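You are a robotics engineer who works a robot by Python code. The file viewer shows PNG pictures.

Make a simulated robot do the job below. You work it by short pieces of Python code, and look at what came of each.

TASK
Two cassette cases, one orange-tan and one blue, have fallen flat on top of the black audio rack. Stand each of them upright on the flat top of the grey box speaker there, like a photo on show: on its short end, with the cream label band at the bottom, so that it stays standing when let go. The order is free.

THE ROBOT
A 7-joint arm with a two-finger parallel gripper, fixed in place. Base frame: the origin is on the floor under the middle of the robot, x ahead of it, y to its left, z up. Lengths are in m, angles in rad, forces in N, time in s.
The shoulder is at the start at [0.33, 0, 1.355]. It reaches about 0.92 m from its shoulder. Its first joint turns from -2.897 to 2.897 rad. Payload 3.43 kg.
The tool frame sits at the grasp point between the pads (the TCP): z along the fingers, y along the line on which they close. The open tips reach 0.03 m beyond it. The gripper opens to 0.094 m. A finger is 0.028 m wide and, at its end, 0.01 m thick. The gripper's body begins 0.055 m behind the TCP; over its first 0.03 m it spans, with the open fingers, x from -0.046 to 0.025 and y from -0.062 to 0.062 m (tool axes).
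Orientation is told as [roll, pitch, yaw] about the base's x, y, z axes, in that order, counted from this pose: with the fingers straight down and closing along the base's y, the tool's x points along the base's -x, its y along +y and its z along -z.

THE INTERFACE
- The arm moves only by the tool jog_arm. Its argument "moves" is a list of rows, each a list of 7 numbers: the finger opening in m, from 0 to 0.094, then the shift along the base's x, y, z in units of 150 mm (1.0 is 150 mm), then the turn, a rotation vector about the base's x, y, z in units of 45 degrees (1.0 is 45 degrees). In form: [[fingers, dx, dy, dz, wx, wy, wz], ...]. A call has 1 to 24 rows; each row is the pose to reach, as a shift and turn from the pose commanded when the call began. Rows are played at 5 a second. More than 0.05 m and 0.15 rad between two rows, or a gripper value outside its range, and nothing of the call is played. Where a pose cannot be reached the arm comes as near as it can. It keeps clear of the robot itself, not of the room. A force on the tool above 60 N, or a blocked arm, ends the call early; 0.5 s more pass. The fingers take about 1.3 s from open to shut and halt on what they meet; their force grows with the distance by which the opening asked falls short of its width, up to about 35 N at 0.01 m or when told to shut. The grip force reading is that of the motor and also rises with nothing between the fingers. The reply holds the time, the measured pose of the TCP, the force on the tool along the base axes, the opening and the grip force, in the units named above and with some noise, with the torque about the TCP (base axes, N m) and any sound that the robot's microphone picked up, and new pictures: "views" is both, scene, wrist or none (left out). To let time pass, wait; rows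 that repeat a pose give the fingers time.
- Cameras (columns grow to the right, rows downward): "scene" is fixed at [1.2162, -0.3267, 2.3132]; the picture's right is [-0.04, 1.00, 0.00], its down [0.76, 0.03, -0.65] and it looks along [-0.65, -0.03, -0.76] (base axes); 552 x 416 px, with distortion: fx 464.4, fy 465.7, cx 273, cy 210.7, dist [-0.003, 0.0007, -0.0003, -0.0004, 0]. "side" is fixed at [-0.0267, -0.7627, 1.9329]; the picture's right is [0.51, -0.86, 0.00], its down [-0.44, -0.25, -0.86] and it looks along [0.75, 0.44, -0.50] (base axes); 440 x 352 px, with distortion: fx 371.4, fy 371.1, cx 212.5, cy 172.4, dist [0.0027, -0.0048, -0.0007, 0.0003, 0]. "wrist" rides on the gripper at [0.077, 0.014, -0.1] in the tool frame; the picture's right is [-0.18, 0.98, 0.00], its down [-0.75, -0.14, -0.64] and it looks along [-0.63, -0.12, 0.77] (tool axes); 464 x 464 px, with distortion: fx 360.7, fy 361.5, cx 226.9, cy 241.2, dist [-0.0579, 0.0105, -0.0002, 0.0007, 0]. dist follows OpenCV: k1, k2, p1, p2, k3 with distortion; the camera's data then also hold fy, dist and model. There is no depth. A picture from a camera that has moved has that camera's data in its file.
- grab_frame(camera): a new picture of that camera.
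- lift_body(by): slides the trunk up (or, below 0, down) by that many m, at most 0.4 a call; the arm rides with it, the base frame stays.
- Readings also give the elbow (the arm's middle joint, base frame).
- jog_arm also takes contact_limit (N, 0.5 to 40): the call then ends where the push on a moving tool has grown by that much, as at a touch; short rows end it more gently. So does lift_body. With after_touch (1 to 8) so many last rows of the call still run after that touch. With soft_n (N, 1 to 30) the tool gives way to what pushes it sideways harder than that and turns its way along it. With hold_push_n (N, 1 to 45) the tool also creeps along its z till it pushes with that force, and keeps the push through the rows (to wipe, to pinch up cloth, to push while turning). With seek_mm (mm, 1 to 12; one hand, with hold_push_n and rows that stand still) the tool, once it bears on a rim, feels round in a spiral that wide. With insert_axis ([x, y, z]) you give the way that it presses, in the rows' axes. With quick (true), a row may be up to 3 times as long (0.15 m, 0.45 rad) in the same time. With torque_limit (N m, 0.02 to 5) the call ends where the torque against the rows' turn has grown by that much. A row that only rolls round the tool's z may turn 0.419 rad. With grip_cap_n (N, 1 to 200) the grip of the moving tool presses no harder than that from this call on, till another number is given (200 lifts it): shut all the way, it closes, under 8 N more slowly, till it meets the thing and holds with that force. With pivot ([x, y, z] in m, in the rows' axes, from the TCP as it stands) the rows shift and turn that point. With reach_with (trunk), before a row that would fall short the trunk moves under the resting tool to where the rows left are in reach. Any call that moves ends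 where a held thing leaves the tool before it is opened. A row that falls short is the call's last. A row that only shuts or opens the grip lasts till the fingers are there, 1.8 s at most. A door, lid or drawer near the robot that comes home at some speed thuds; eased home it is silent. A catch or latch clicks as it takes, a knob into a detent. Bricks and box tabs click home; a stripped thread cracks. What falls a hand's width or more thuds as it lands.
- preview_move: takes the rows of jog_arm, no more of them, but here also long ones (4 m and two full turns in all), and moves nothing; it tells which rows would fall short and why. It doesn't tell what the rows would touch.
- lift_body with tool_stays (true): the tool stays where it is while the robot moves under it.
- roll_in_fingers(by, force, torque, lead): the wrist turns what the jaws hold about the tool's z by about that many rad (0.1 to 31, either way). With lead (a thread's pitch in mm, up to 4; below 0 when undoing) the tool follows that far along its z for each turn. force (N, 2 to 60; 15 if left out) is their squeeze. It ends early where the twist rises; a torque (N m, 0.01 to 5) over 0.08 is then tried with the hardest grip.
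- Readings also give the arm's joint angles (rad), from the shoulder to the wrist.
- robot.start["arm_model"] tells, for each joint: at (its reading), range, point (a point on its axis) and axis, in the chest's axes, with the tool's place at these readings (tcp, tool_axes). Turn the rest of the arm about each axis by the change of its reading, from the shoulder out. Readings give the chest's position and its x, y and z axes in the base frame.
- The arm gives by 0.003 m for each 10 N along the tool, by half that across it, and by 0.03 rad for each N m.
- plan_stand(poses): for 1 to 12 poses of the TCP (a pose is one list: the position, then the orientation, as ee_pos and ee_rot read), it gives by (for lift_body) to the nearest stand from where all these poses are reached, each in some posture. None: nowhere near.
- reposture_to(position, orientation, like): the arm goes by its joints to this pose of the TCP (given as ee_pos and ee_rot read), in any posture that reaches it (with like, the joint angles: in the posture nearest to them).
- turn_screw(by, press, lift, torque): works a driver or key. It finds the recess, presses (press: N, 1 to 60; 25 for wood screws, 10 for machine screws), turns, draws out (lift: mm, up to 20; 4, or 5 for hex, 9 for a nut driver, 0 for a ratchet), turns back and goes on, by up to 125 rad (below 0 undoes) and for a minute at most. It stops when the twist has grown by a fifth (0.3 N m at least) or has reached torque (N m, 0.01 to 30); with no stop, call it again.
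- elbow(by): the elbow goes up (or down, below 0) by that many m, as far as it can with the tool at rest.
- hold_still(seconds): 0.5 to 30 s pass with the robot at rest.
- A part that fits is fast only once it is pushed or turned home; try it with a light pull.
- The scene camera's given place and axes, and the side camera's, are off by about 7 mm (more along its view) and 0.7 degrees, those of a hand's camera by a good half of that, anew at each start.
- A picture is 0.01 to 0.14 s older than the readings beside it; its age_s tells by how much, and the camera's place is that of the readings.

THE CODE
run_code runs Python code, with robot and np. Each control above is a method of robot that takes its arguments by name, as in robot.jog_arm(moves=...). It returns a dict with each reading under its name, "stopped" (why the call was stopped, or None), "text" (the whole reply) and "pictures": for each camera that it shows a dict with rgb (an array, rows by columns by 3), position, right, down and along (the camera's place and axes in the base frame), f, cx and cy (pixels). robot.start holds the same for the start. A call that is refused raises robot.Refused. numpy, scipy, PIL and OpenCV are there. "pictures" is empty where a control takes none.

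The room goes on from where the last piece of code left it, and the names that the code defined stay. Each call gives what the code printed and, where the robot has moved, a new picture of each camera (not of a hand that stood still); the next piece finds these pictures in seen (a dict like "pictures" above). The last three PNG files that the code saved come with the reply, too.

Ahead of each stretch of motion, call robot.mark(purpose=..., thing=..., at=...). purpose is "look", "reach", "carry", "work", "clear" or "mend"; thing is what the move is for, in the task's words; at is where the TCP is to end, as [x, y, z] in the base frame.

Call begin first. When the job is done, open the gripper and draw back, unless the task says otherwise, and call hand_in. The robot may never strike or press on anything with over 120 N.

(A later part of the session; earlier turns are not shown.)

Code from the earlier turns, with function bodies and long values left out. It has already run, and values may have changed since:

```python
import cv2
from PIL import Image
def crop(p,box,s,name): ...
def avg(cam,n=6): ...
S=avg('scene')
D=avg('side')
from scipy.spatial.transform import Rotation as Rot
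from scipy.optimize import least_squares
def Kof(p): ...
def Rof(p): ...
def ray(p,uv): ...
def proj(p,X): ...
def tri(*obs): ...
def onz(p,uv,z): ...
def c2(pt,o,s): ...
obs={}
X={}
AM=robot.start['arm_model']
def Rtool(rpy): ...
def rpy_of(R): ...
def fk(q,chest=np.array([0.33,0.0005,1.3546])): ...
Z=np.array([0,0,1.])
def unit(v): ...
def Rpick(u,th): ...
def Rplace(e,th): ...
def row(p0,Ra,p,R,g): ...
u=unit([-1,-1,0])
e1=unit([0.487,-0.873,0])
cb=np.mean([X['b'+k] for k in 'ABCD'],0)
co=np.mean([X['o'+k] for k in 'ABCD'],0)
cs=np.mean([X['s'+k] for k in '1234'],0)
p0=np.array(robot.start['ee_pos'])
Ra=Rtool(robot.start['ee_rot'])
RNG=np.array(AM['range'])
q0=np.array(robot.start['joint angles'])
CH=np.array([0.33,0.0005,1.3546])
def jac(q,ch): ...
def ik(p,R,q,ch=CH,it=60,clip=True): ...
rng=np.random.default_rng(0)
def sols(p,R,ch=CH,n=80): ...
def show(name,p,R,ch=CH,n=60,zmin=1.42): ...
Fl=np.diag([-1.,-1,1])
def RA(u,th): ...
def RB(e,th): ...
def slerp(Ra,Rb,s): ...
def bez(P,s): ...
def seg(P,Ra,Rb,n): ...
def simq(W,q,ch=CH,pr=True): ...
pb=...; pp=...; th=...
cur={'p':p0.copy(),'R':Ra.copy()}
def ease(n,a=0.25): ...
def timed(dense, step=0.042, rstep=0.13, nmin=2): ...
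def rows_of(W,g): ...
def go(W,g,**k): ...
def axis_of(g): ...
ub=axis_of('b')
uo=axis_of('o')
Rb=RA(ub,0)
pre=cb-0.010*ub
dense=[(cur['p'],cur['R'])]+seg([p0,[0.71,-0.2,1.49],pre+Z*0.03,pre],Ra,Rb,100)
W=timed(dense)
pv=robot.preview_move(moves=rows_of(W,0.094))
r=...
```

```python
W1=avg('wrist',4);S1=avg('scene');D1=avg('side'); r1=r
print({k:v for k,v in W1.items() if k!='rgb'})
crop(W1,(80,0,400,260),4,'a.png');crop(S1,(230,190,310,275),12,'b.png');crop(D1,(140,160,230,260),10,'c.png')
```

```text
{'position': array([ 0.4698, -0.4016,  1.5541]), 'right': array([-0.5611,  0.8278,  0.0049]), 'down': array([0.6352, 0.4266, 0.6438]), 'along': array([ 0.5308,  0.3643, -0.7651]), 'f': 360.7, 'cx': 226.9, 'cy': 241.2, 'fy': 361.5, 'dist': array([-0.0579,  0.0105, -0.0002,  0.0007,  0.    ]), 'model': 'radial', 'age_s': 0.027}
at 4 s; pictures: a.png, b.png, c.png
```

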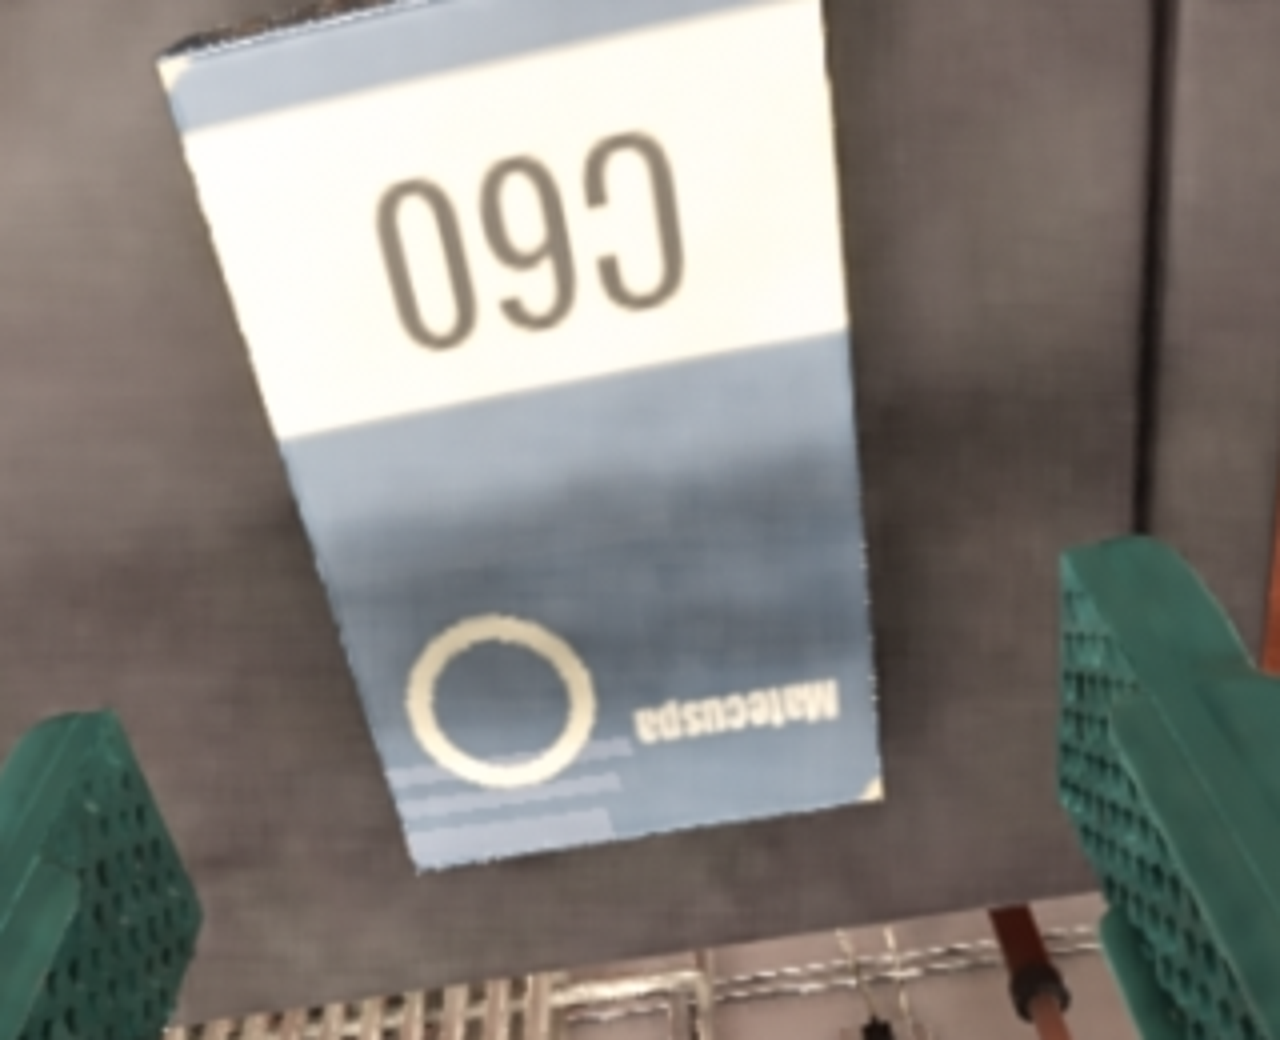

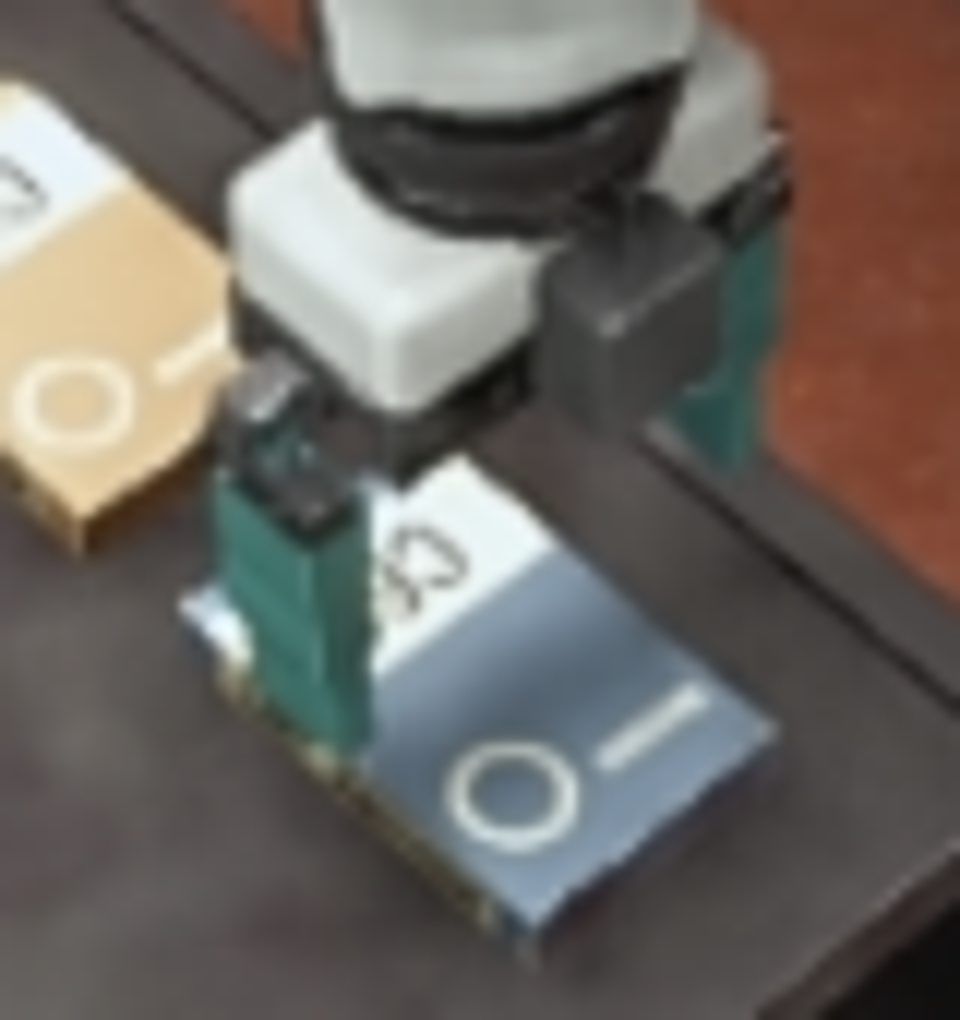

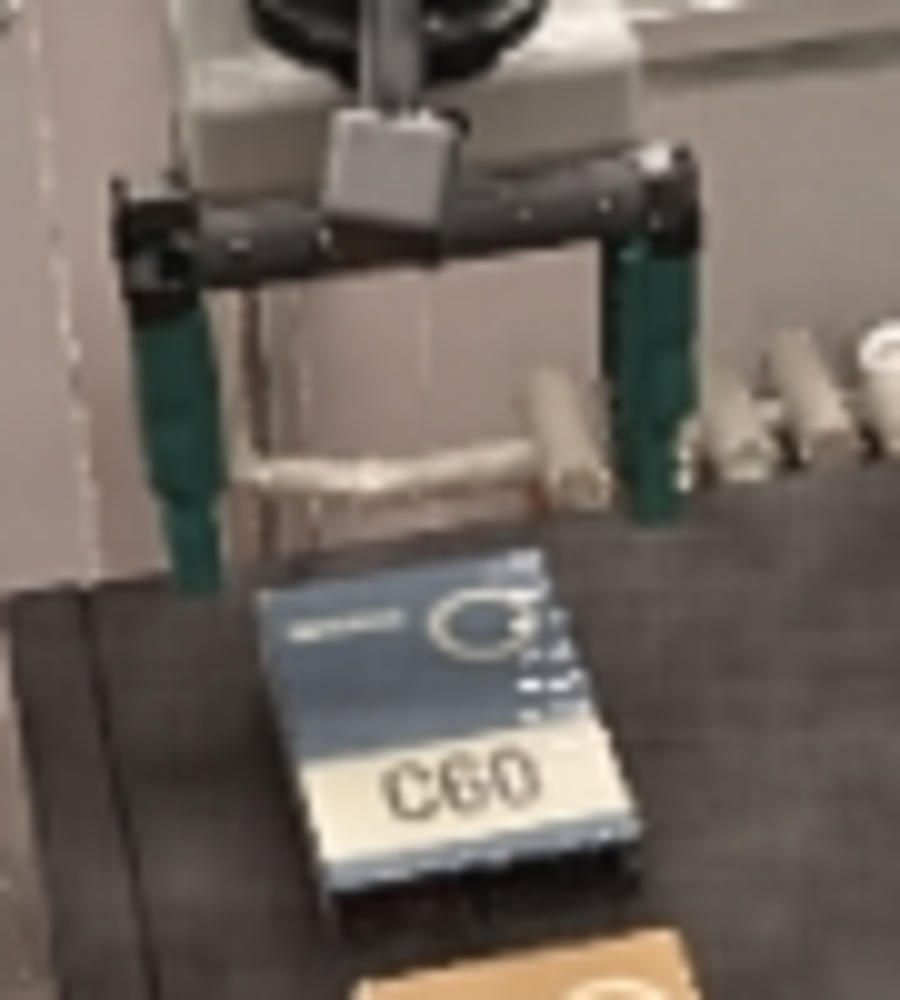

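```python
def adj(p,d,Rt=None):
    q=dict(p); dp,dr=d[:3],d[3:]
    if Rt is not None: dp=Rt@dp;dr=Rt@dr
    M=Rot.from_rotvec(dr).as_matrix()
    q['position']=p['position']+dp
    for k in ['right','down','along']:q[k]=M@p[k]
    return q
T1=(np.array(r1['ee_pos']),Rtool(r1['ee_rot']))
def w4(pt): return c2(pt,(80,0),4)
def rect(c,yaw,L,Wd):
    a=np.array([np.cos(yaw),np.sin(yaw),0]);b=np.cross(Z,a)
    return {'A':c+a*L/2-b*Wd/2,'B':c+a*L/2+b*Wd/2,'C':c-a*L/2+b*Wd/2,'D':c-a*L/2-b*Wd/2}
extra=[]
def unpack(x):
    d=dict(S=x[0:6],D=x[6:12],W=x[12:18],L=x[18],Wd=x[19],zt=x[20],w=x[21],sz=x[28],sL=x[32],sW=x[33])
    d['b']=rect(np.r_[x[22:24],x[20]],x[24],x[18],x[19]);d['o']=rect(np.r_[x[25:27],x[20]],x[27],x[18],x[19])
    s=rect(np.r_[x[29:31],x[28]],x[31],x[32],x[33]);d['s']={'1':s['D'],'2':s['A'],'3':s['B'],'4':s['C']}
    d['s']['4b']=np.r_[s['C'][:2],x[34]]
    return d
def res(x):
    d=unpack(x);Sa=adj(S,d['S']);Da=adj(D,d['D']);Wa=adj(W1,d['W'],T1[1]);e=[]
    for n,(a,b) in obs.items():
        if n[0]=='r':continue
        P=d[n[0]][n[1:]];sg=0.4 if n[0]!='s' else 0.6
        e+=list((proj(Sa,P)[0]-a)/sg)+list((proj(Da,P)[0]-b)/sg)
    for k,pt in [('B',(158,60)),('C',(418,873)),('D',(884,797))]: e+=list((proj(Wa,d['b'][k])[0]-w4(pt))/0.7)
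    w=d['w'];tp=lambda v:T1[0]+T1[1]@np.array(v)
    for v,pt in [((w,.047,.03),(1060,552)),((-w,.047,.03),(1060,803)),((w,-.047,.03),(112,712)),((-w,-.047,.03),(204,915))]:
        e+=list((proj(Wa,tp(v))[0]-w4(pt))/2.0)
    for v,pt in [((w,.047,.03),(220,594)),((w,-.047,.03),(636,524))]: e+=list((proj(Da,tp(v))[0]-c2(pt,(140,160),10))/0.6)
    for v,pt in [((-w,-.055,.03),(335,765)),((-w,.047,.03),(735,475))]: e+=list((proj(Sa,tp(v))[0]-c2(pt,(230,190),12))/0.9)
    for f in extra: e+=list(f(d,Sa,Da))
    e+=list(d['S']/np.r_[[.005]*3,[.008]*3])+list(d['D']/np.r_[[.005]*3,[.008]*3])+list(d['W']/np.r_[[.003]*3,[.005]*3])+[(w-.013)/.002]
    return np.array(e)
x0=np.r_[np.zeros(18),.109,.07,1.379,.013,cb[:2],-2.356,co[:2],-2.356,1.534,cs[:2],np.arctan2(e1[1],e1[0]),.113,.126,1.366]
def fit():
    global xs,dd,Sa,Da
    f=least_squares(res,x0,x_scale=0.01);xs=f.x;dd=unpack(xs);sd=np.sqrt(np.diag(np.linalg.inv(f.jac.T@f.jac)))
    Sa=adj(S,dd['S']);Da=adj(D,dd['D'])
    print('S',xs[:6],'\nD',xs[6:12],'\nW',xs[12:18]);print('L W zt w',xs[18:22],sd[18:22]);print('blue',xs[22:25],sd[22:25],'orange',xs[25:28]);print('spk',xs[28:],sd[28:]);print(np.round(f.fun,1))
fit()
for k,pt in [('B',(158,60)),('C',(418,873)),('D',(884,797))]: print(k,onz(W1,w4(pt),1.379),X['b'+k])
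```

```text
S [-0.0015 -0.0002 -0.0013 -0.0012 -0.0014 -0.0043] 
D [ 0.0057 -0.0032 -0.0005  0.0045  0.0076 -0.0034] 
W [ 0.0005 -0.0006  0.0016  0.0007  0.0005 -0.002 ]
L W zt w [0.108  0.0699 1.3775 0.0139] [0.0006 0.0005 0.0011 0.0004]
blue [ 0.5272 -0.3642 -2.3595] [0.0006 0.0006 0.0045] orange [ 0.4284 -0.4628 -2.3596]
spk [ 1.5307  0.7178 -0.6911 -1.0808  0.1121  0.1254  1.3639] [0.0017 0.0022 0.0016 0.0068 0.0009 0.0013 0.0023]
[ 0.9 -0.1  0.5 -0.3  0.5  0.4  0.3  1.1  0.3 -0.4 -0.5 -0.7 -0.9  0.6 -0.1  0.5 -0.2  0.3  0.1 -0.4 -0.3 -0.  -0.6 -0.   0.2 -0.3  0.2 -0.2 -0.2
  0.1 -0.5  0.3 -0.6 -0.5  0.2 -1.6  0.1 -0.7  0.1 -0.4  0.2  0.9  0.1  1.5  0.   0.3 -0.3  0.7 -0.2 -0.2 -0.5  0.1 -0.3  0.  -0.3 -0.5  0.5  0.7
 -0.2 -0.2 -0.8 -1.   0.5 -0.1  0.7  0.9  1.  -0.8  0.1  0.1  1.2 -0.9 -0.9 -0.  -0.3 -0.  -0.3 -0.1 -0.2 -0.5  1.1 -0.6 -0.1  0.6  1.  -0.4  0.2
 -0.2  0.5  0.1  0.1 -0.4  0.4]
B [ 0.5134 -0.4261  1.379 ] [ 0.5129 -0.4265  1.3794]
C [ 0.5904 -0.35    1.379 ] [ 0.5891 -0.35    1.3793]
D [ 0.5409 -0.3008  1.379 ] [ 0.5394 -0.3007  1.3796]
at 4 s; pictures: none, as the robot has not moved
```

```python
ub=np.array([np.cos(xs[24]),np.sin(xs[24]),0]);Rb=RA(ub,0)
gb=np.r_[xs[22:24],1.3932]-0.010*ub
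robot.mark(purpose='reach',thing='blue cassette case',at=[float(v) for v in gb])
W=timed([(cur['p'],cur['R'])]+seg([cur['p'],gb+Z*0.03,gb],cur['R'],Rb,40),step=0.014)
r=go(W,0.094)
if not r['stopped'] and abs(r['contact_force'][2])<4:
    r=go([(gb,Rb)],0.055,grip_cap_n=25)
    rg=r
```

```text
time_s: 5.2
ee_pos: [0.5341, -0.3564, 1.3927]
ee_rot: [0.005, -0.002, 0.78]
contact_force: [-0.3, -0.1, 0.5]
moment: [0.0, -0.01, -0.06]
finger_gap: 0.0938
finger_force: 0.1
joint angles: [2.018, 1.89, -1.049, 2.058, 2.121, -1.847, -0.576]
elbow: [0.2119, -0.3244, 1.4919]
joints allow a turn about the tool's z of: [1.047, -2.443]
trunk travel left (down, up): [-0.55, 0.06]
chest position: [0.3319, -0.0009, 1.355]
chest axes: [[1.0, 0.0, -0.0001], [0.0, 1.0, 0.0001], [0.0001, -0.0001, 1.0]]
time_s: 7.0
ee_pos: [0.5339, -0.3572, 1.3932]
ee_rot: [0.003, -0.002, 0.78]
contact_force: [-0.4, -0.5, 1.3]
mean force: [0.07, 0.13, 0.44]
moment: [-0.02, -0.01, 0.0]
finger_gap: 0.0693
finger_force: 22.1
joint angles: [2.018, 1.888, -1.045, 2.059, 2.122, -1.848, -0.574]
elbow: [0.2081, -0.3275, 1.4895]
joints allow a turn about the tool's z of: [1.047, -2.443]
trunk travel left (down, up): [-0.55, 0.06]
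chest position: [0.3319, -0.0008, 1.355]
chest axes: [[1.0, 0.0, -0.0001], [0.0, 1.0, 0.0001], [0.0001, -0.0001, 1.0]]
at 7 s; pictures: scene, wrist, side
```

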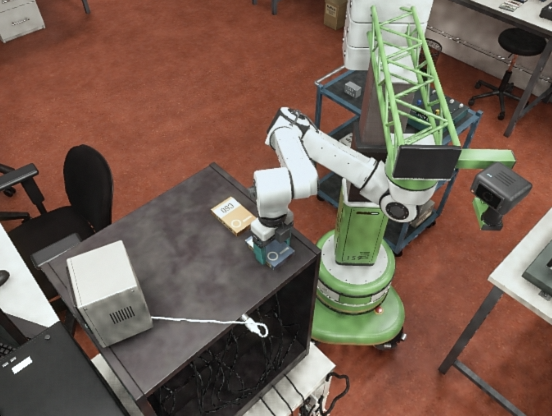

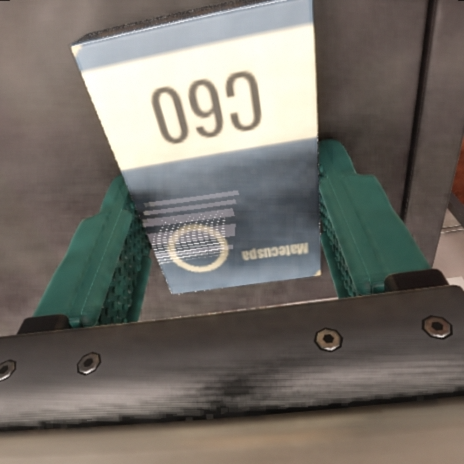

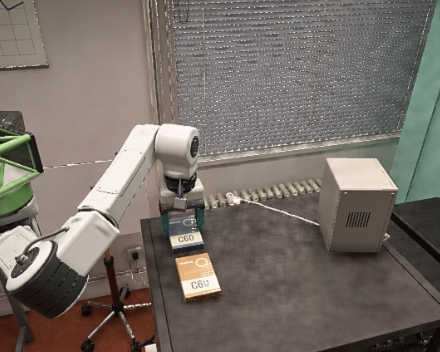

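```python
Wg=avg('wrist',3)
q=np.array(rg['joint angles'])
print('check of my IK against the last descent');simq(seg([pre,gb],Rb,Rb,3),np.array(r1['joint angles']))
e1=np.array([np.cos(xs[31]),np.sin(xs[31]),0]);e2=np.cross(Z,e1);cs=np.r_[xs[29:31],xs[28]]
Rp=RB(e1,0)
plb=cs+0.022*e1+0.012*e2-0.024*e1+Z*0.064
hov=plb+Z*0.02
for lift in [0,0.055]:
    print('trunk',lift)
    a=gb+Z*0.055
    W=seg([a,a+Z*0.13+e1*0.04,hov-0.10*e1+Z*0.05,hov],Rb,Rp,8)+[(plb,Rp)]
    simq(([(a,Rb)] if lift==0 else [])+W,q,CH+Z*lift)
go_=np.r_[xs[25:27],1.3932]-0.01*ub
print('orange');simq(seg([gb,go_],Rb,Rb,3),q,CH+Z*0.055)
```

```text
check of my IK against the last descent
[ 0.533 -0.357  1.434] [ 1.97  1.9  -0.95  1.97  2.15 -1.96 -0.56] [ 0.224 -0.329  1.494] 0.0
[ 0.534 -0.357  1.414] [ 1.98  1.86 -0.98  2.02  2.13 -1.94 -0.55] [ 0.22  -0.332  1.482] 0.0
[ 0.534 -0.357  1.393] [ 1.99  1.83 -1.01  2.06  2.09 -1.91 -0.54] [ 0.216 -0.336  1.47 ] 0.0
trunk 0
[ 0.534 -0.357  1.448] [ 1.99  1.97 -0.98  1.93  2.19 -1.92 -0.61] [ 0.221 -0.316  1.519] 0.0
[ 0.546 -0.378  1.495] [ 2.03  1.99 -0.9   1.85  2.14 -1.82 -0.51] [ 0.209 -0.308  1.526] 0.0
[ 0.566 -0.411  1.536] [ 2.03  1.99 -0.87  1.77  2.04 -1.68 -0.41] [ 0.209 -0.307  1.528] 0.0
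[ 0.591 -0.453  1.571] [ 2.01  1.99 -0.88  1.69  1.9  -1.52 -0.29] [ 0.217 -0.31   1.528] 0.0
[ 0.62  -0.501  1.599] [ 1.96  1.98 -0.93  1.62  1.73 -1.33 -0.13] [ 0.232 -0.317  1.524] 0.0
[ 0.651 -0.551  1.618] [ 1.9   1.97 -1.03  1.56  1.51 -1.13  0.08] [ 0.253 -0.326  1.517] 0.0
[ 0.68  -0.6    1.628] [ 1.81  1.94 -1.15  1.49  1.21 -0.95  0.38] [ 0.281 -0.338  1.504] 0.0
[ 0.706 -0.646  1.627] [ 1.69  1.88 -1.24  1.37  0.83 -0.85  0.74] [ 0.323 -0.351  1.478] 0.0
[ 0.727 -0.684  1.615] [ 1.54  1.77 -1.26  1.19  0.42 -0.84  1.08] [ 0.377 -0.36   1.439] 0.0
[ 0.727 -0.684  1.595] [ 1.56  1.73 -1.27  1.23  0.38 -0.84  1.11] [ 0.371 -0.363  1.425] 0.0
trunk 0.055
[ 0.546 -0.378  1.495] [ 2.06  1.9  -0.95  1.99  2.07 -1.74 -0.47] [ 0.195 -0.318  1.549] 0.0
[ 0.566 -0.411  1.536] [ 2.06  1.89 -0.91  1.92  1.97 -1.62 -0.36] [ 0.193 -0.317  1.549] 0.0
[ 0.591 -0.453  1.571] [ 2.04  1.89 -0.92  1.85  1.83 -1.46 -0.23] [ 0.2   -0.321  1.547] 0.0
[ 0.62  -0.501  1.599] [ 2.    1.87 -0.97  1.78  1.63 -1.29 -0.07] [ 0.214 -0.329  1.541] 0.0
[ 0.651 -0.551  1.618] [ 1.93  1.85 -1.05  1.71  1.39 -1.11  0.16] [ 0.237 -0.34   1.531] 0.0
[ 0.68  -0.6    1.628] [ 1.84  1.81 -1.15  1.62  1.06 -0.96  0.45] [ 0.269 -0.353  1.513] 0.0
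[ 0.706 -0.646  1.627] [ 1.7   1.72 -1.2   1.47  0.67 -0.89  0.76] [ 0.316 -0.366  1.48 ] 0.0
[ 0.727 -0.684  1.615] [ 1.55  1.61 -1.19  1.28  0.27 -0.87  1.07] [ 0.374 -0.369  1.439] 0.0
[ 0.727 -0.684  1.595] [ 1.56  1.57 -1.2   1.3   0.22 -0.87  1.09] [ 0.37  -0.37   1.424] 0.0
orange
[ 0.501 -0.39   1.393] [ 2.1   1.77 -1.13  2.11  1.98 -1.83 -0.67] [ 0.178 -0.328  1.5  ] 0.0
[ 0.468 -0.423  1.393] [ 2.15  1.75 -1.13  2.05  1.94 -1.86 -0.79] [ 0.158 -0.321  1.49 ] 0.0
[ 0.435 -0.456  1.393] [ 2.2   1.73 -1.14  1.97  1.9  -1.89 -0.92] [ 0.144 -0.315  1.482] 0.0
at 7 s; pictures: none, as the robot has not moved
```

```python
Dg=avg('side',3)
im=cv2.resize(Dg['rgb'],None,fx=3,fy=3,interpolation=cv2.INTER_CUBIC)
_,_,pts,axs=fk(q)
def dot(im,p,P,s=3,col=(255,0,0),o=(0,0)):
    for uv in proj(p,P): cv2.circle(im,(int(round((uv[0]+.5-o[0])*s)),int(round((uv[1]+.5-o[1])*s))),2,col,-1)
dot(im,Da,pts)
b1=unit(np.cross(axs[3],Z));b2=np.cross(axs[3],b1)
for h,c in [(-0.05,(0,255,0)),(0.05,(0,255,255))]:
    dot(im,Da,[pts[3]+h*axs[3]+0.055*(np.cos(t)*b1+np.sin(t)*b2) for t in np.linspace(0,6.28,40)],col=c)
Image.fromarray(im[300:1056,:800]).save('a.png')
rc=np.array([0.527,-0.235,1.361]);ra=unit([-1,-1,0]);rb=unit([1,-1,0])
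def drack(P):
    P=np.atleast_2d(P)-rc;return np.sqrt(np.maximum(-P@ra,0)**2+np.maximum(-P@rb,0)**2+np.maximum(P[:,2],0)**2)
def armclear(q,ch=CH):
    _,_,pts,axs=fk(q,ch);b1=unit(np.cross(axs[3],Z));b2=np.cross(axs[3],b1)
    E=[pts[3]+h*axs[3]+0.058*(np.cos(t)*b1+np.sin(t)*b2) for t in np.linspace(0,6.28,24) for h in(-.055,.055)]
    U=[pts[1]+(pts[3]-pts[1])*s for s in np.linspace(0,1,12)]
    return min(drack(E).min(),drack(U).min()-0.06)
def trial(W,q,ch):
    o=[]
    for p,R in W:
        q,e,pts=ik(p,R,q,ch);o.append((armclear(q,ch),pts[3][2],e))
    o=np.array(o);return q,o
for lift in [0,0.055]:
  for name,fr in [('even',lambda s:s),('early',lambda s:min(1,s*1.5)),('late',lambda s:s**2)]:
    a=gb+Z*0.055;P=[a,a+Z*0.13+e1*0.04,hov-0.10*e1+Z*0.05,hov]
    W=[(a,Rb)]+[(bez(P,s),slerp(Rb,Rp,fr(s))) for s in np.linspace(0,1,13)[1:]]+[(plb,Rp)]
    qq,o=trial(W,q,CH+Z*lift);print(lift,name,np.round(o[:,0],3),round(o[-1,1],3),np.round(qq,2))
```

```text
0 even [0.163 0.174 0.179 0.18  0.177 0.17  0.161 0.149 0.134 0.114 0.087 0.054 0.019 0.006] 1.425 [ 1.55  1.73 -1.26  1.23  0.37 -0.84  1.1 ]
0 early [0.163 0.178 0.187 0.19  0.187 0.179 0.157 0.116 0.069 0.062 0.051 0.041 0.031 0.018] 1.436 [ 1.57  1.76 -1.32  1.23  0.39 -0.82  1.16]
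0 late [0.163 0.167 0.167 0.164 0.159 0.154 0.148 0.142 0.133 0.122 0.106 0.079 0.022 0.009] 1.427 [ 1.56  1.74 -1.28  1.23  0.38 -0.84  1.12]
0.055 even [0.182 0.194 0.198 0.199 0.195 0.188 0.177 0.162 0.143 0.119 0.087 0.048 0.011 0.   ] 1.423 [ 1.55  1.57 -1.19  1.3   0.22 -0.87  1.08]
0.055 early [0.182 0.196 0.203 0.203 0.197 0.181 0.148 0.097 0.045 0.042 0.038 0.033 0.027 0.013] 1.436 [ 1.58  1.61 -1.26  1.31  0.24 -0.86  1.15]
0.055 late [0.182 0.189 0.19  0.189 0.185 0.181 0.175 0.168 0.158 0.144 0.125 0.083 0.015 0.   ] 1.426 [ 1.56  1.58 -1.2   1.31  0.23 -0.87  1.1 ]
at 7 s; pictures: a.png
```

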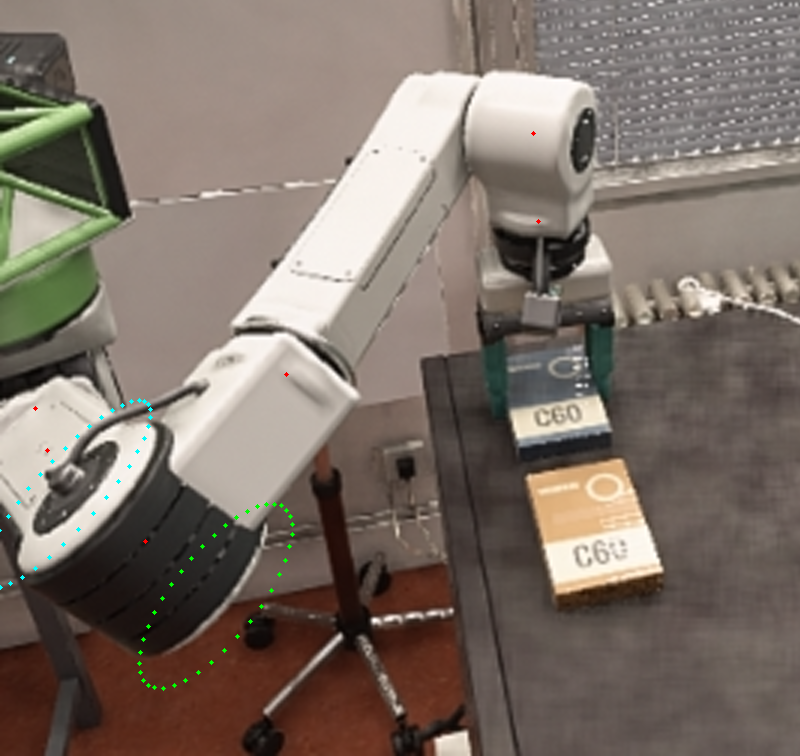

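```python
def carry(g,Rg,end,Re):
    a=g+Z*0.025
    P=[a,a+Z*0.13,end-0.09*e1+Z*0.015,end]
    sm=lambda s:s*s*(3-2*s)*0.6+0.4*s
    return [(g,Rg)]+seg([g,a],Rg,Rg,10)+[(bez(P,s),slerp(Rg,Re,sm(s))) for s in np.linspace(0,1,101)[1:]]
def boxpts(cx,cz):
    return np.array([[cx+a*.054,b*.035,cz+c*.0085] for a in(-1,1) for b in(-1,0,1) for c in(-1,1)])
campts=np.array([[.085+a*.022,.014+b*.022,-.108+c*.022] for a in(-1,1) for b in(-1,1) for c in(-1,1)])
def dspk(P):
    P=np.atleast_2d(P)-cs;return np.sqrt(np.maximum(abs(P@e1)-.056,0)**2+np.maximum(abs(P@e2)-.063,0)**2+np.maximum(P[:,2],0)**2)
def check(W,q):
    for p,R in W:
        q,e,pts=ik(p,R,q);B=p+boxpts(.01,.024)@R.T;C=p+campts@R.T
        print(np.round(p,3),'arm %.3f cass-spk %.3f cass-rack %.3f cam-spk %.3f cam-rack %.3f'%(armclear(q),dspk(B).min(),drack(B).min(),dspk(C).min(),drack(C).min()),round(e,4))
app=plb-0.06*e1+Z*0.04
W=timed(carry(gb,Rb,app,Rp),step=0.035,rstep=0.13);print(len(W));check(W,q)
pv=robot.preview_move(moves=rows_of(W,0.055));print(pv['text'])
```

```text
23
[ 0.534 -0.357  1.4  ] arm 0.142 cass-spk 0.273 cass-rack 0.007 cam-spk 0.290 cam-rack 0.125 0.0
[ 0.534 -0.357  1.414] arm 0.148 cass-spk 0.273 cass-rack 0.020 cam-spk 0.290 cam-rack 0.139 0.0
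[ 0.535 -0.358  1.433] arm 0.157 cass-spk 0.273 cass-rack 0.037 cam-spk 0.293 cam-rack 0.155 0.0
[ 0.538 -0.363  1.456] arm 0.167 cass-spk 0.269 cass-rack 0.056 cam-spk 0.298 cam-rack 0.171 0.0
[ 0.543 -0.371  1.479] arm 0.175 cass-spk 0.260 cass-rack 0.073 cam-spk 0.302 cam-rack 0.184 0.0
[ 0.55  -0.383  1.5  ] arm 0.179 cass-spk 0.250 cass-rack 0.088 cam-spk 0.303 cam-rack 0.193 0.0
[ 0.558 -0.395  1.517] arm 0.181 cass-spk 0.237 cass-rack 0.099 cam-spk 0.301 cam-rack 0.197 0.0
[ 0.566 -0.408  1.533] arm 0.182 cass-spk 0.219 cass-rack 0.110 cam-spk 0.298 cam-rack 0.199 0.0
[ 0.575 -0.422  1.547] arm 0.182 cass-spk 0.201 cass-rack 0.119 cam-spk 0.293 cam-rack 0.199 0.0
[ 0.583 -0.436  1.559] arm 0.181 cass-spk 0.184 cass-rack 0.127 cam-spk 0.287 cam-rack 0.197 0.0
[ 0.592 -0.45   1.571] arm 0.179 cass-spk 0.171 cass-rack 0.136 cam-spk 0.279 cam-rack 0.195 0.0
[ 0.602 -0.465  1.582] arm 0.175 cass-spk 0.160 cass-rack 0.144 cam-spk 0.270 cam-rack 0.192 0.0
[ 0.611 -0.481  1.592] arm 0.170 cass-spk 0.147 cass-rack 0.152 cam-spk 0.259 cam-rack 0.188 0.0
[ 0.621 -0.497  1.601] arm 0.164 cass-spk 0.130 cass-rack 0.160 cam-spk 0.247 cam-rack 0.185 0.0
[ 0.631 -0.513  1.609] arm 0.155 cass-spk 0.113 cass-rack 0.169 cam-spk 0.232 cam-rack 0.181 0.0
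[ 0.641 -0.531  1.617] arm 0.143 cass-spk 0.095 cass-rack 0.177 cam-spk 0.216 cam-rack 0.179 0.0
[ 0.652 -0.548  1.623] arm 0.127 cass-spk 0.078 cass-rack 0.185 cam-spk 0.198 cam-rack 0.176 0.0
[ 0.663 -0.567  1.629] arm 0.108 cass-spk 0.062 cass-rack 0.194 cam-spk 0.175 cam-rack 0.174 0.0
[ 0.674 -0.585  1.633] arm 0.089 cass-spk 0.049 cass-rack 0.201 cam-spk 0.152 cam-rack 0.173 0.0
[ 0.683 -0.601  1.636] arm 0.071 cass-spk 0.039 cass-rack 0.206 cam-spk 0.132 cam-rack 0.171 0.0
[ 0.69  -0.614  1.636] arm 0.057 cass-spk 0.039 cass-rack 0.209 cam-spk 0.114 cam-rack 0.170 0.0
[ 0.696 -0.625  1.636] arm 0.047 cass-spk 0.040 cass-rack 0.210 cam-spk 0.100 cam-rack 0.168 0.0
[ 0.699 -0.631  1.635] arm 0.041 cass-spk 0.040 cass-rack 0.210 cam-spk 0.092 cam-rack 0.167 0.0
every row is in reach
at 7 s; pictures: scene, wrist, side
```

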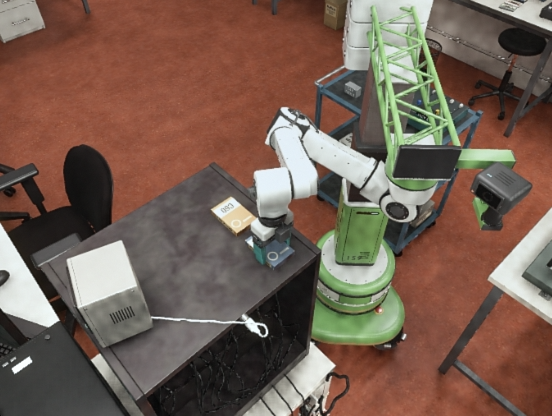

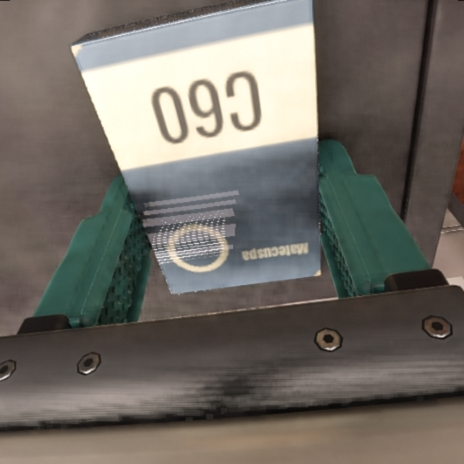

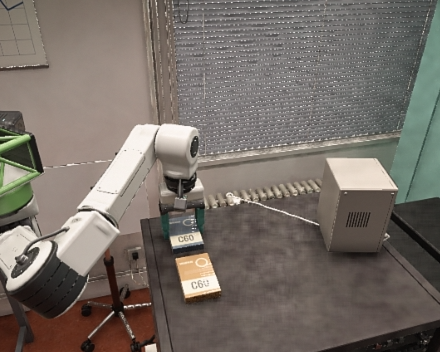

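```python
robot.mark(purpose='carry',thing='blue cassette case',at=[float(v) for v in plb])
r=go(W,0.055); r2=r
print('arm clearance',armclear(np.array(r['joint angles'])))
```

```text
time_s: 12.1
ee_pos: [0.6989, -0.6299, 1.634]
ee_rot: [-1.008, -1.567, -0.066]
contact_force: [0.4, -0.3, -1.0]
moment: [0.02, 0.02, 0.03]
finger_gap: 0.0693
finger_force: 22.0
joint angles: [1.63, 1.728, -1.129, 1.459, 0.415, -1.037, 1.033]
elbow: [0.3414, -0.368, 1.4325]
joints allow a turn about the tool's z of: [3.84, -1.396]
trunk travel left (down, up): [-0.55, 0.06]
chest position: [0.3305, -0.0004, 1.3568]
chest axes: [[1.0, 0.0, -0.0001], [0.0, 1.0, 0.0001], [0.0001, -0.0001, 1.0]]
arm clearance 0.015124498582262258
at 12 s; pictures: scene, wrist, side
```

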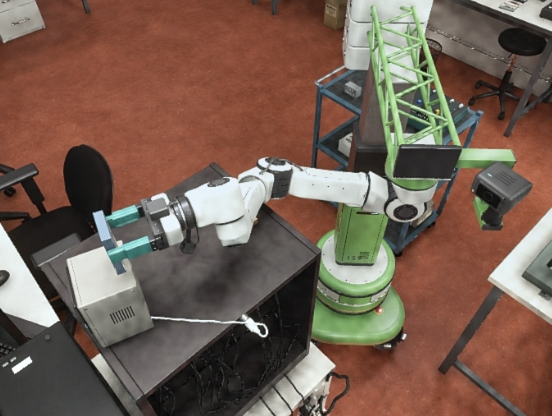

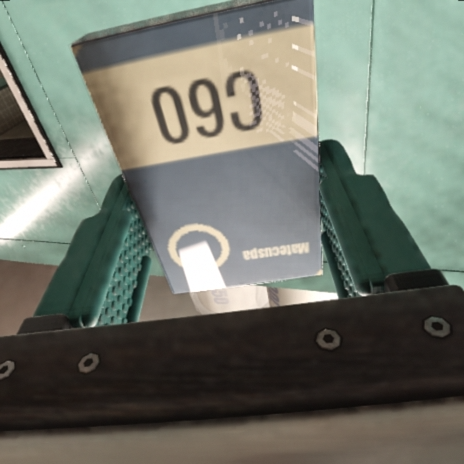

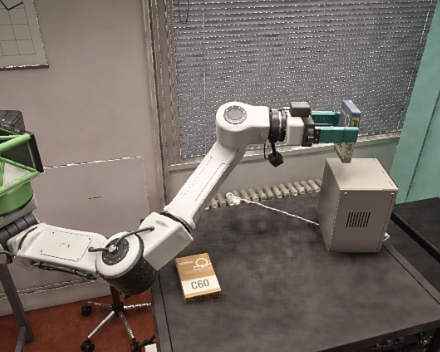

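```python
robot.mark(purpose='carry',thing='blue cassette case',at=[float(v) for v in plb])
r=robot.elbow(by=0.09);print(r['text']);r2=r
print('arm clearance',armclear(np.array(r['joint angles'])))
W2=avg('wrist',3);S2=avg('scene');D2=avg('side')
crop(S2,(55,190,175,310),8,'b.png');crop(D2,(300,85,410,205),9,'c.png')
Image.fromarray(np.hstack([cv2.resize(w['rgb'][:320,50:350],None,fx=3,fy=3,interpolation=cv2.INTER_CUBIC) for w in (Wg,W2)])).save('a.png')
```

```text
time_s: 13.1
ee_pos: [0.7005, -0.6302, 1.6335]
ee_rot: [2.387, -1.564, 2.818]
contact_force: [0.5, -0.1, -0.8]
moment: [0.0, 0.0, -0.02]
finger_gap: 0.0693
finger_force: 22.8
joint angles: [1.759, 2.009, -1.482, 1.475, 0.532, -0.845, 1.417]
elbow: [0.3034, -0.3362, 1.5119]
trunk travel left (down, up): [-0.55, 0.06]
chest position: [0.3319, -0.0005, 1.3527]
chest axes: [[1.0, 0.0, -0.0001], [0.0, 1.0, 0.0001], [0.0001, -0.0001, 1.0]]
arm clearance 0.10630686271797875
at 13 s; pictures: scene, wrist, side, b.png, c.png, a.png
```

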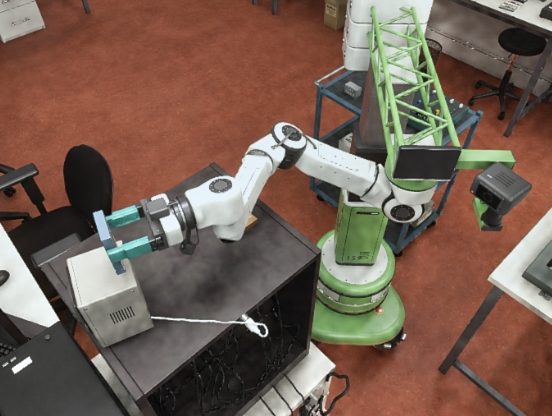

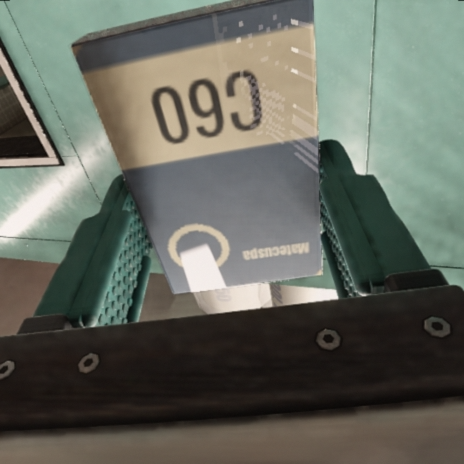

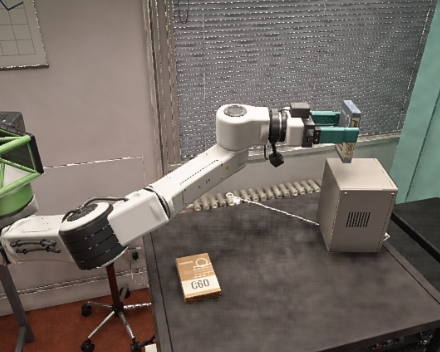

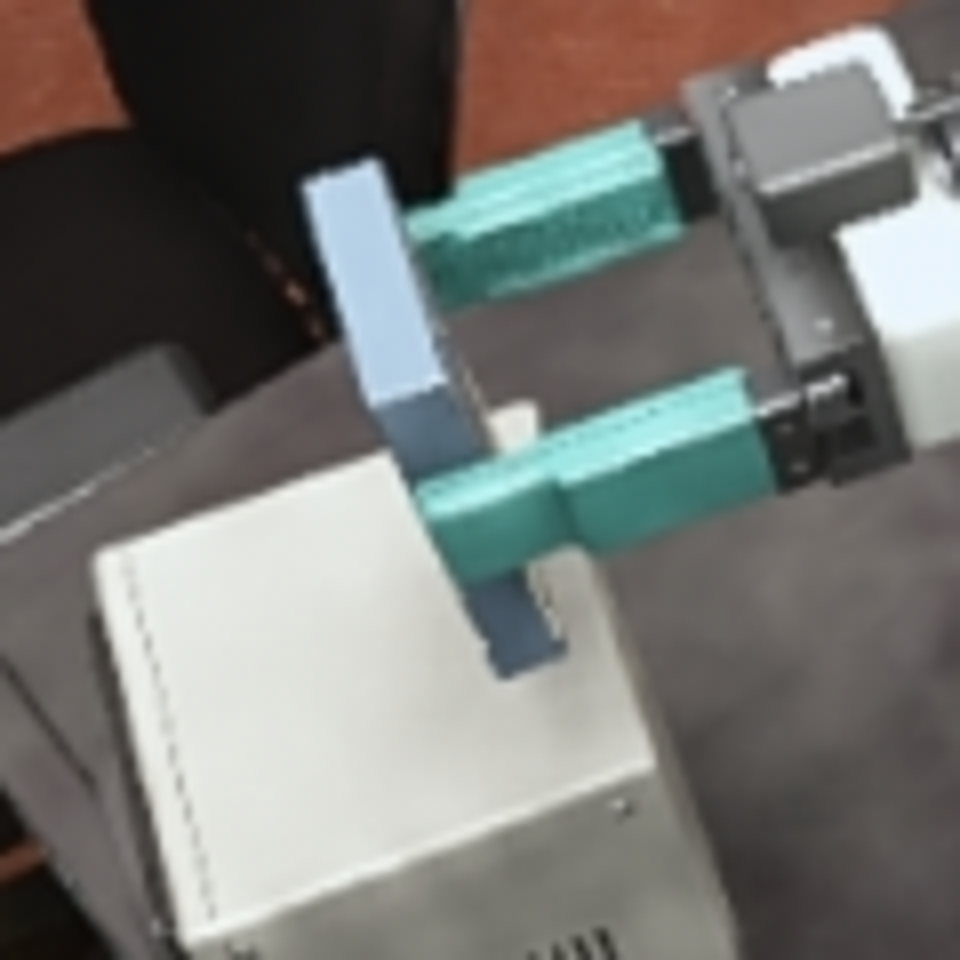

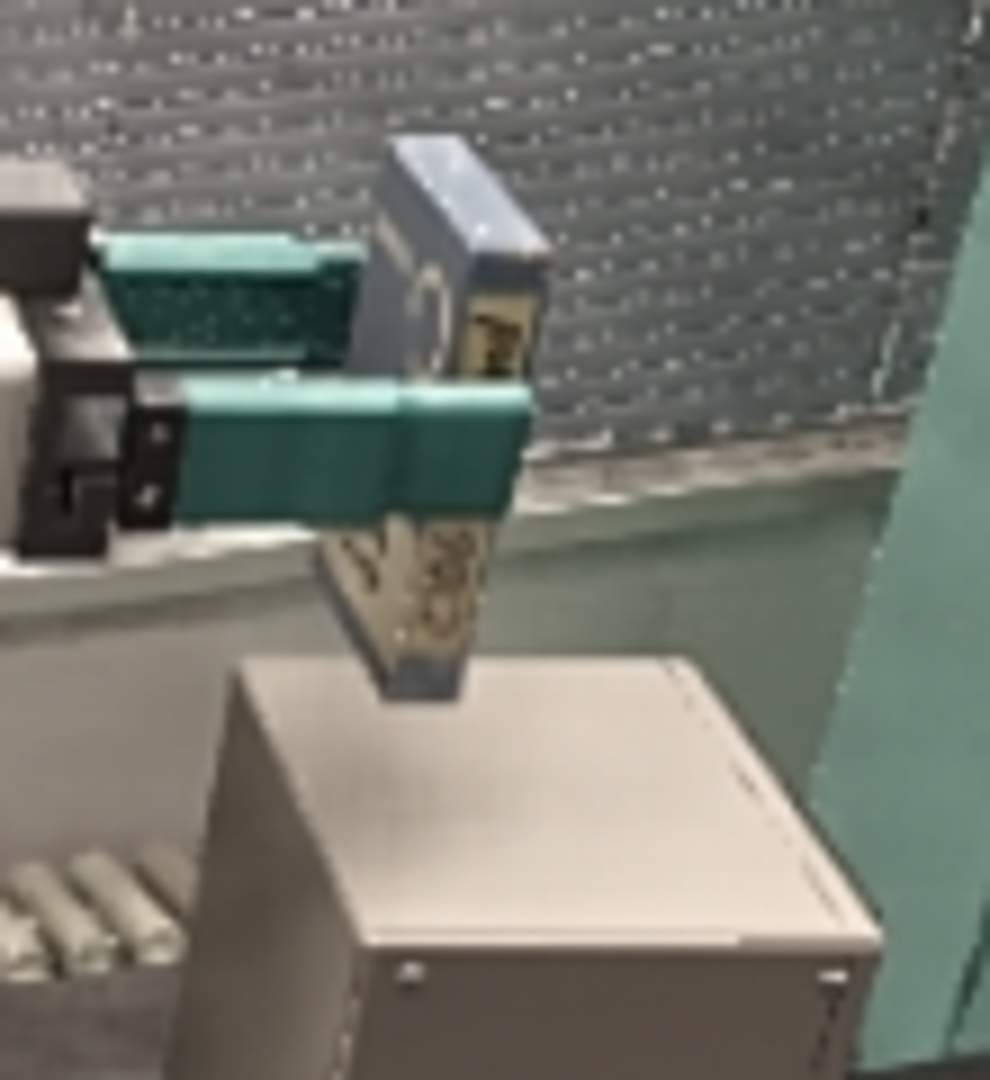

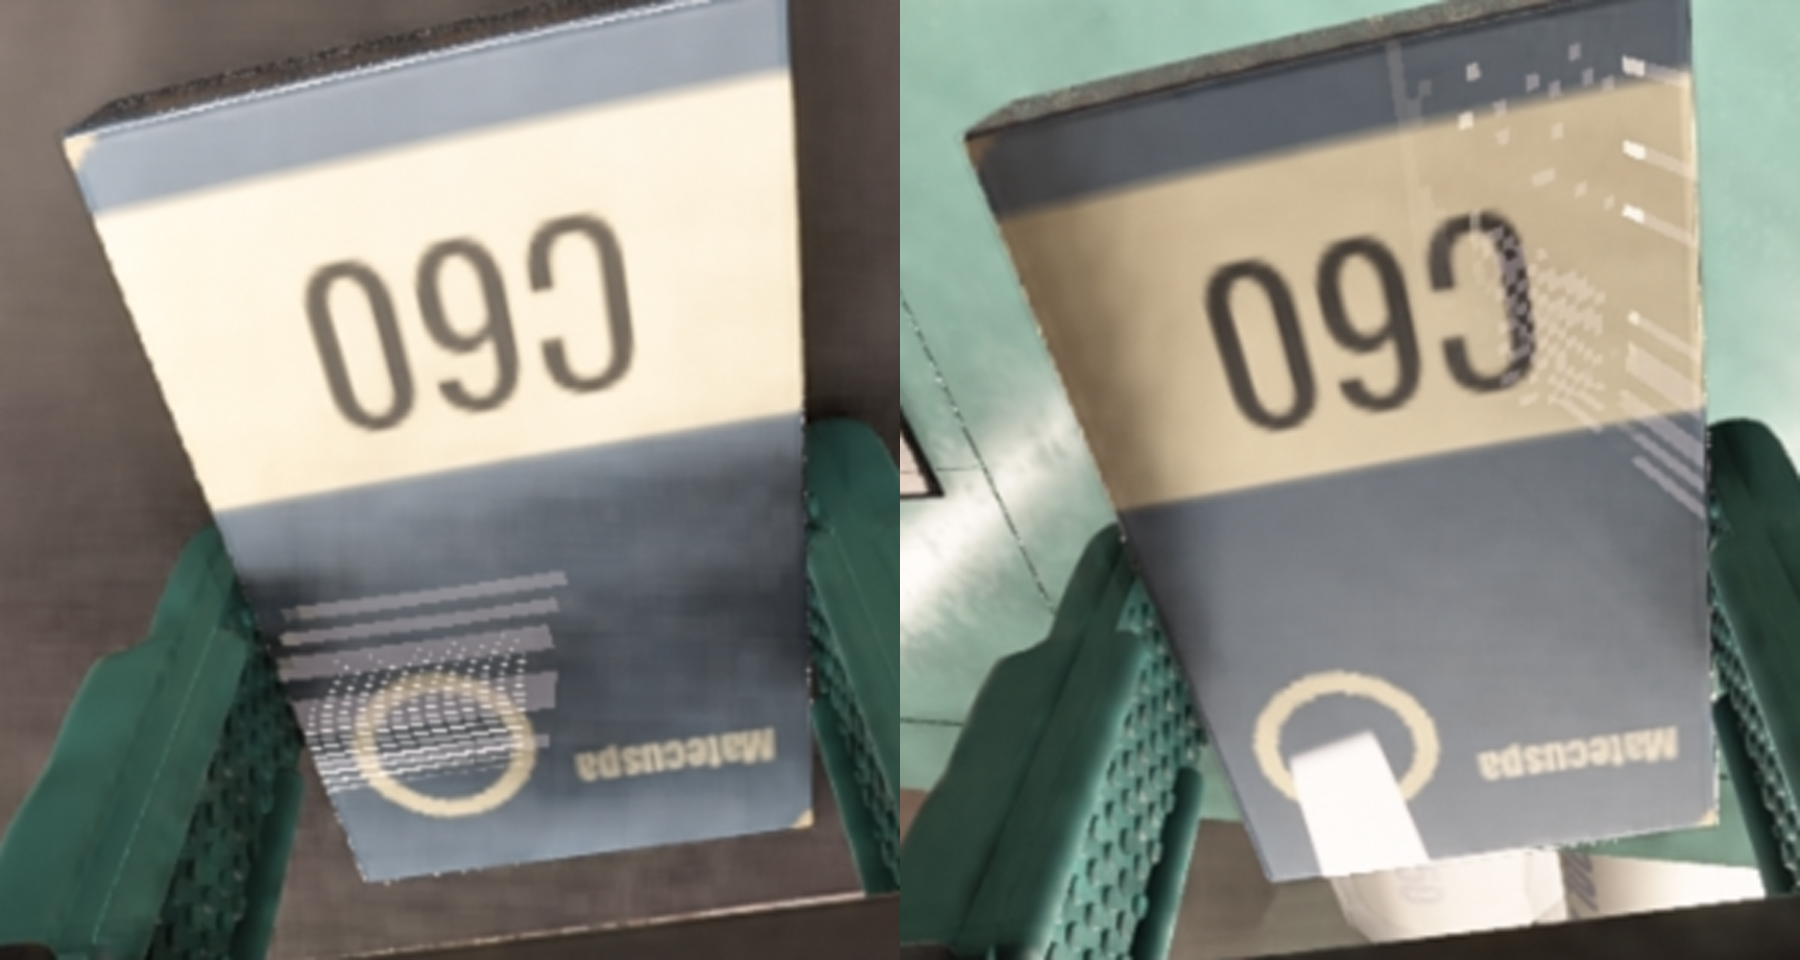

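```python
T2=(np.array(r2['ee_pos']),Rtool(r2['ee_rot']));Tg=(np.array(rg['ee_pos']),Rtool(rg['ee_rot']))
print(T2[1],Rot.from_matrix(T2[1]@Rp.T).as_rotvec())
def held(d,k,back):
    P=d['b'][k]-Z*(0.0165 if back else 0); return T2[0]+T2[1]@(Tg[1].T@(P-Tg[0]))
so=[('C',1,(300,184)),('C',0,(378,157)),('D',0,(444,385)),('D',1,(371,408)),('A',1,(500,680)),('A',0,(568,655))]
do=[('D',0,(388,137)),('D',1,(464,136)),('C',1,(550,253)),('C',0,(473,253)),('B',0,(382,702)),('B',1,(460,702))]
def ex1(d,Sa,Da):
    e=[]
    for k,b,pt in so:e+=list((proj(Sa,held(d,k,b))[0]-c2(pt,(55,190),8))/0.6)
    for k,b,pt in do:e+=list((proj(Da,held(d,k,b))[0]-c2(pt,(300,85),9))/0.6)
    return e
print(np.round(np.array(ex1(dd,Sa,Da))*0.6,1))
extra[:]=[ex1];fit()
print('bottom corners',[held(dd,k,b) for k in 'AB' for b in (0,1)])
```

```text
[[ 0.0064  0.8811  0.4729]
 [-0.0022  0.4729 -0.8811]
 [-1.      0.0047  0.005 ]] [-0.0022 -0.0064  0.0026]
[-0.6 -1.5 -1.1 -1.1 -0.5 -2.  -1.1 -1.5 -1.  -0.6 -0.9 -0.7  0.2 -2.  -0.  -1.9  1.1 -2.2  0.6 -2.3  1.  -1.5  0.6 -1.4]
S [-0.0042  0.0008  0.0015 -0.0027 -0.0039 -0.0042] 
D [ 0.0045 -0.003   0.0027 -0.0001  0.0067 -0.0014] 
W [ 0.0008 -0.0007  0.001   0.0008  0.0019 -0.0029]
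L W zt w [0.1076 0.0699 1.3784 0.0138] [0.0005 0.0004 0.0009 0.0004]
blue [ 0.5267 -0.3647 -2.3583] [0.0005 0.0005 0.004 ] orange [ 0.4281 -0.4634 -2.3573]
spk [ 1.5338  0.7177 -0.6911 -1.0804  0.112   0.1252  1.3665] [0.0008 0.001  0.0011 0.0059 0.0008 0.0012 0.0018]
[ 0.7  0.1  0.5 -0.6  0.5  0.7  0.   1.2  0.3 -0.4 -0.6 -0.4 -1.1  0.4  0.1  0.5 -0.1  0.3  0.1 -0.6 -0.1  0.1 -0.8  0.1  0.2 -0.5  0.3  0.  -0.3
 -0.2 -0.3  0.2 -0.8 -0.6  0.2 -1.8  0.  -0.7 -0.2 -0.1  0.1  1.   0.2  1.8 -0.1  0.3 -0.1  0.5  0.1 -0.3 -0.8  0.  -0.5 -0.1 -0.4 -0.6  0.7  0.5
 -0.3  0.2 -0.9 -1.   0.9  0.   0.9  0.8  1.2 -0.6  0.2  0.6  1.4 -0.4 -0.7  0.4  0.5 -0.2 -0.4  0.4  0.6 -1.  -0.2 -0.2 -0.3  0.4 -0.   0.3 -0.3
 -0.2 -0.7  0.1  0.8 -0.3  0.2 -0.5  0.5 -0.  -0.2  0.1 -0.8  0.2  0.3 -0.3 -0.5 -0.5  0.9 -0.6  0.5 -0.   0.8 -0.2  0.3 -0.2  0.3  0.2  0.4 -0.6
  0.4]
bottom corners [array([ 0.7382, -0.627 ,  1.5694]), array([ 0.746 , -0.6416,  1.5695]), array([ 0.6766, -0.6599,  1.5693]), array([ 0.6843, -0.6745,  1.5694])]
at 13 s; pictures: none, as the robot has not moved
```

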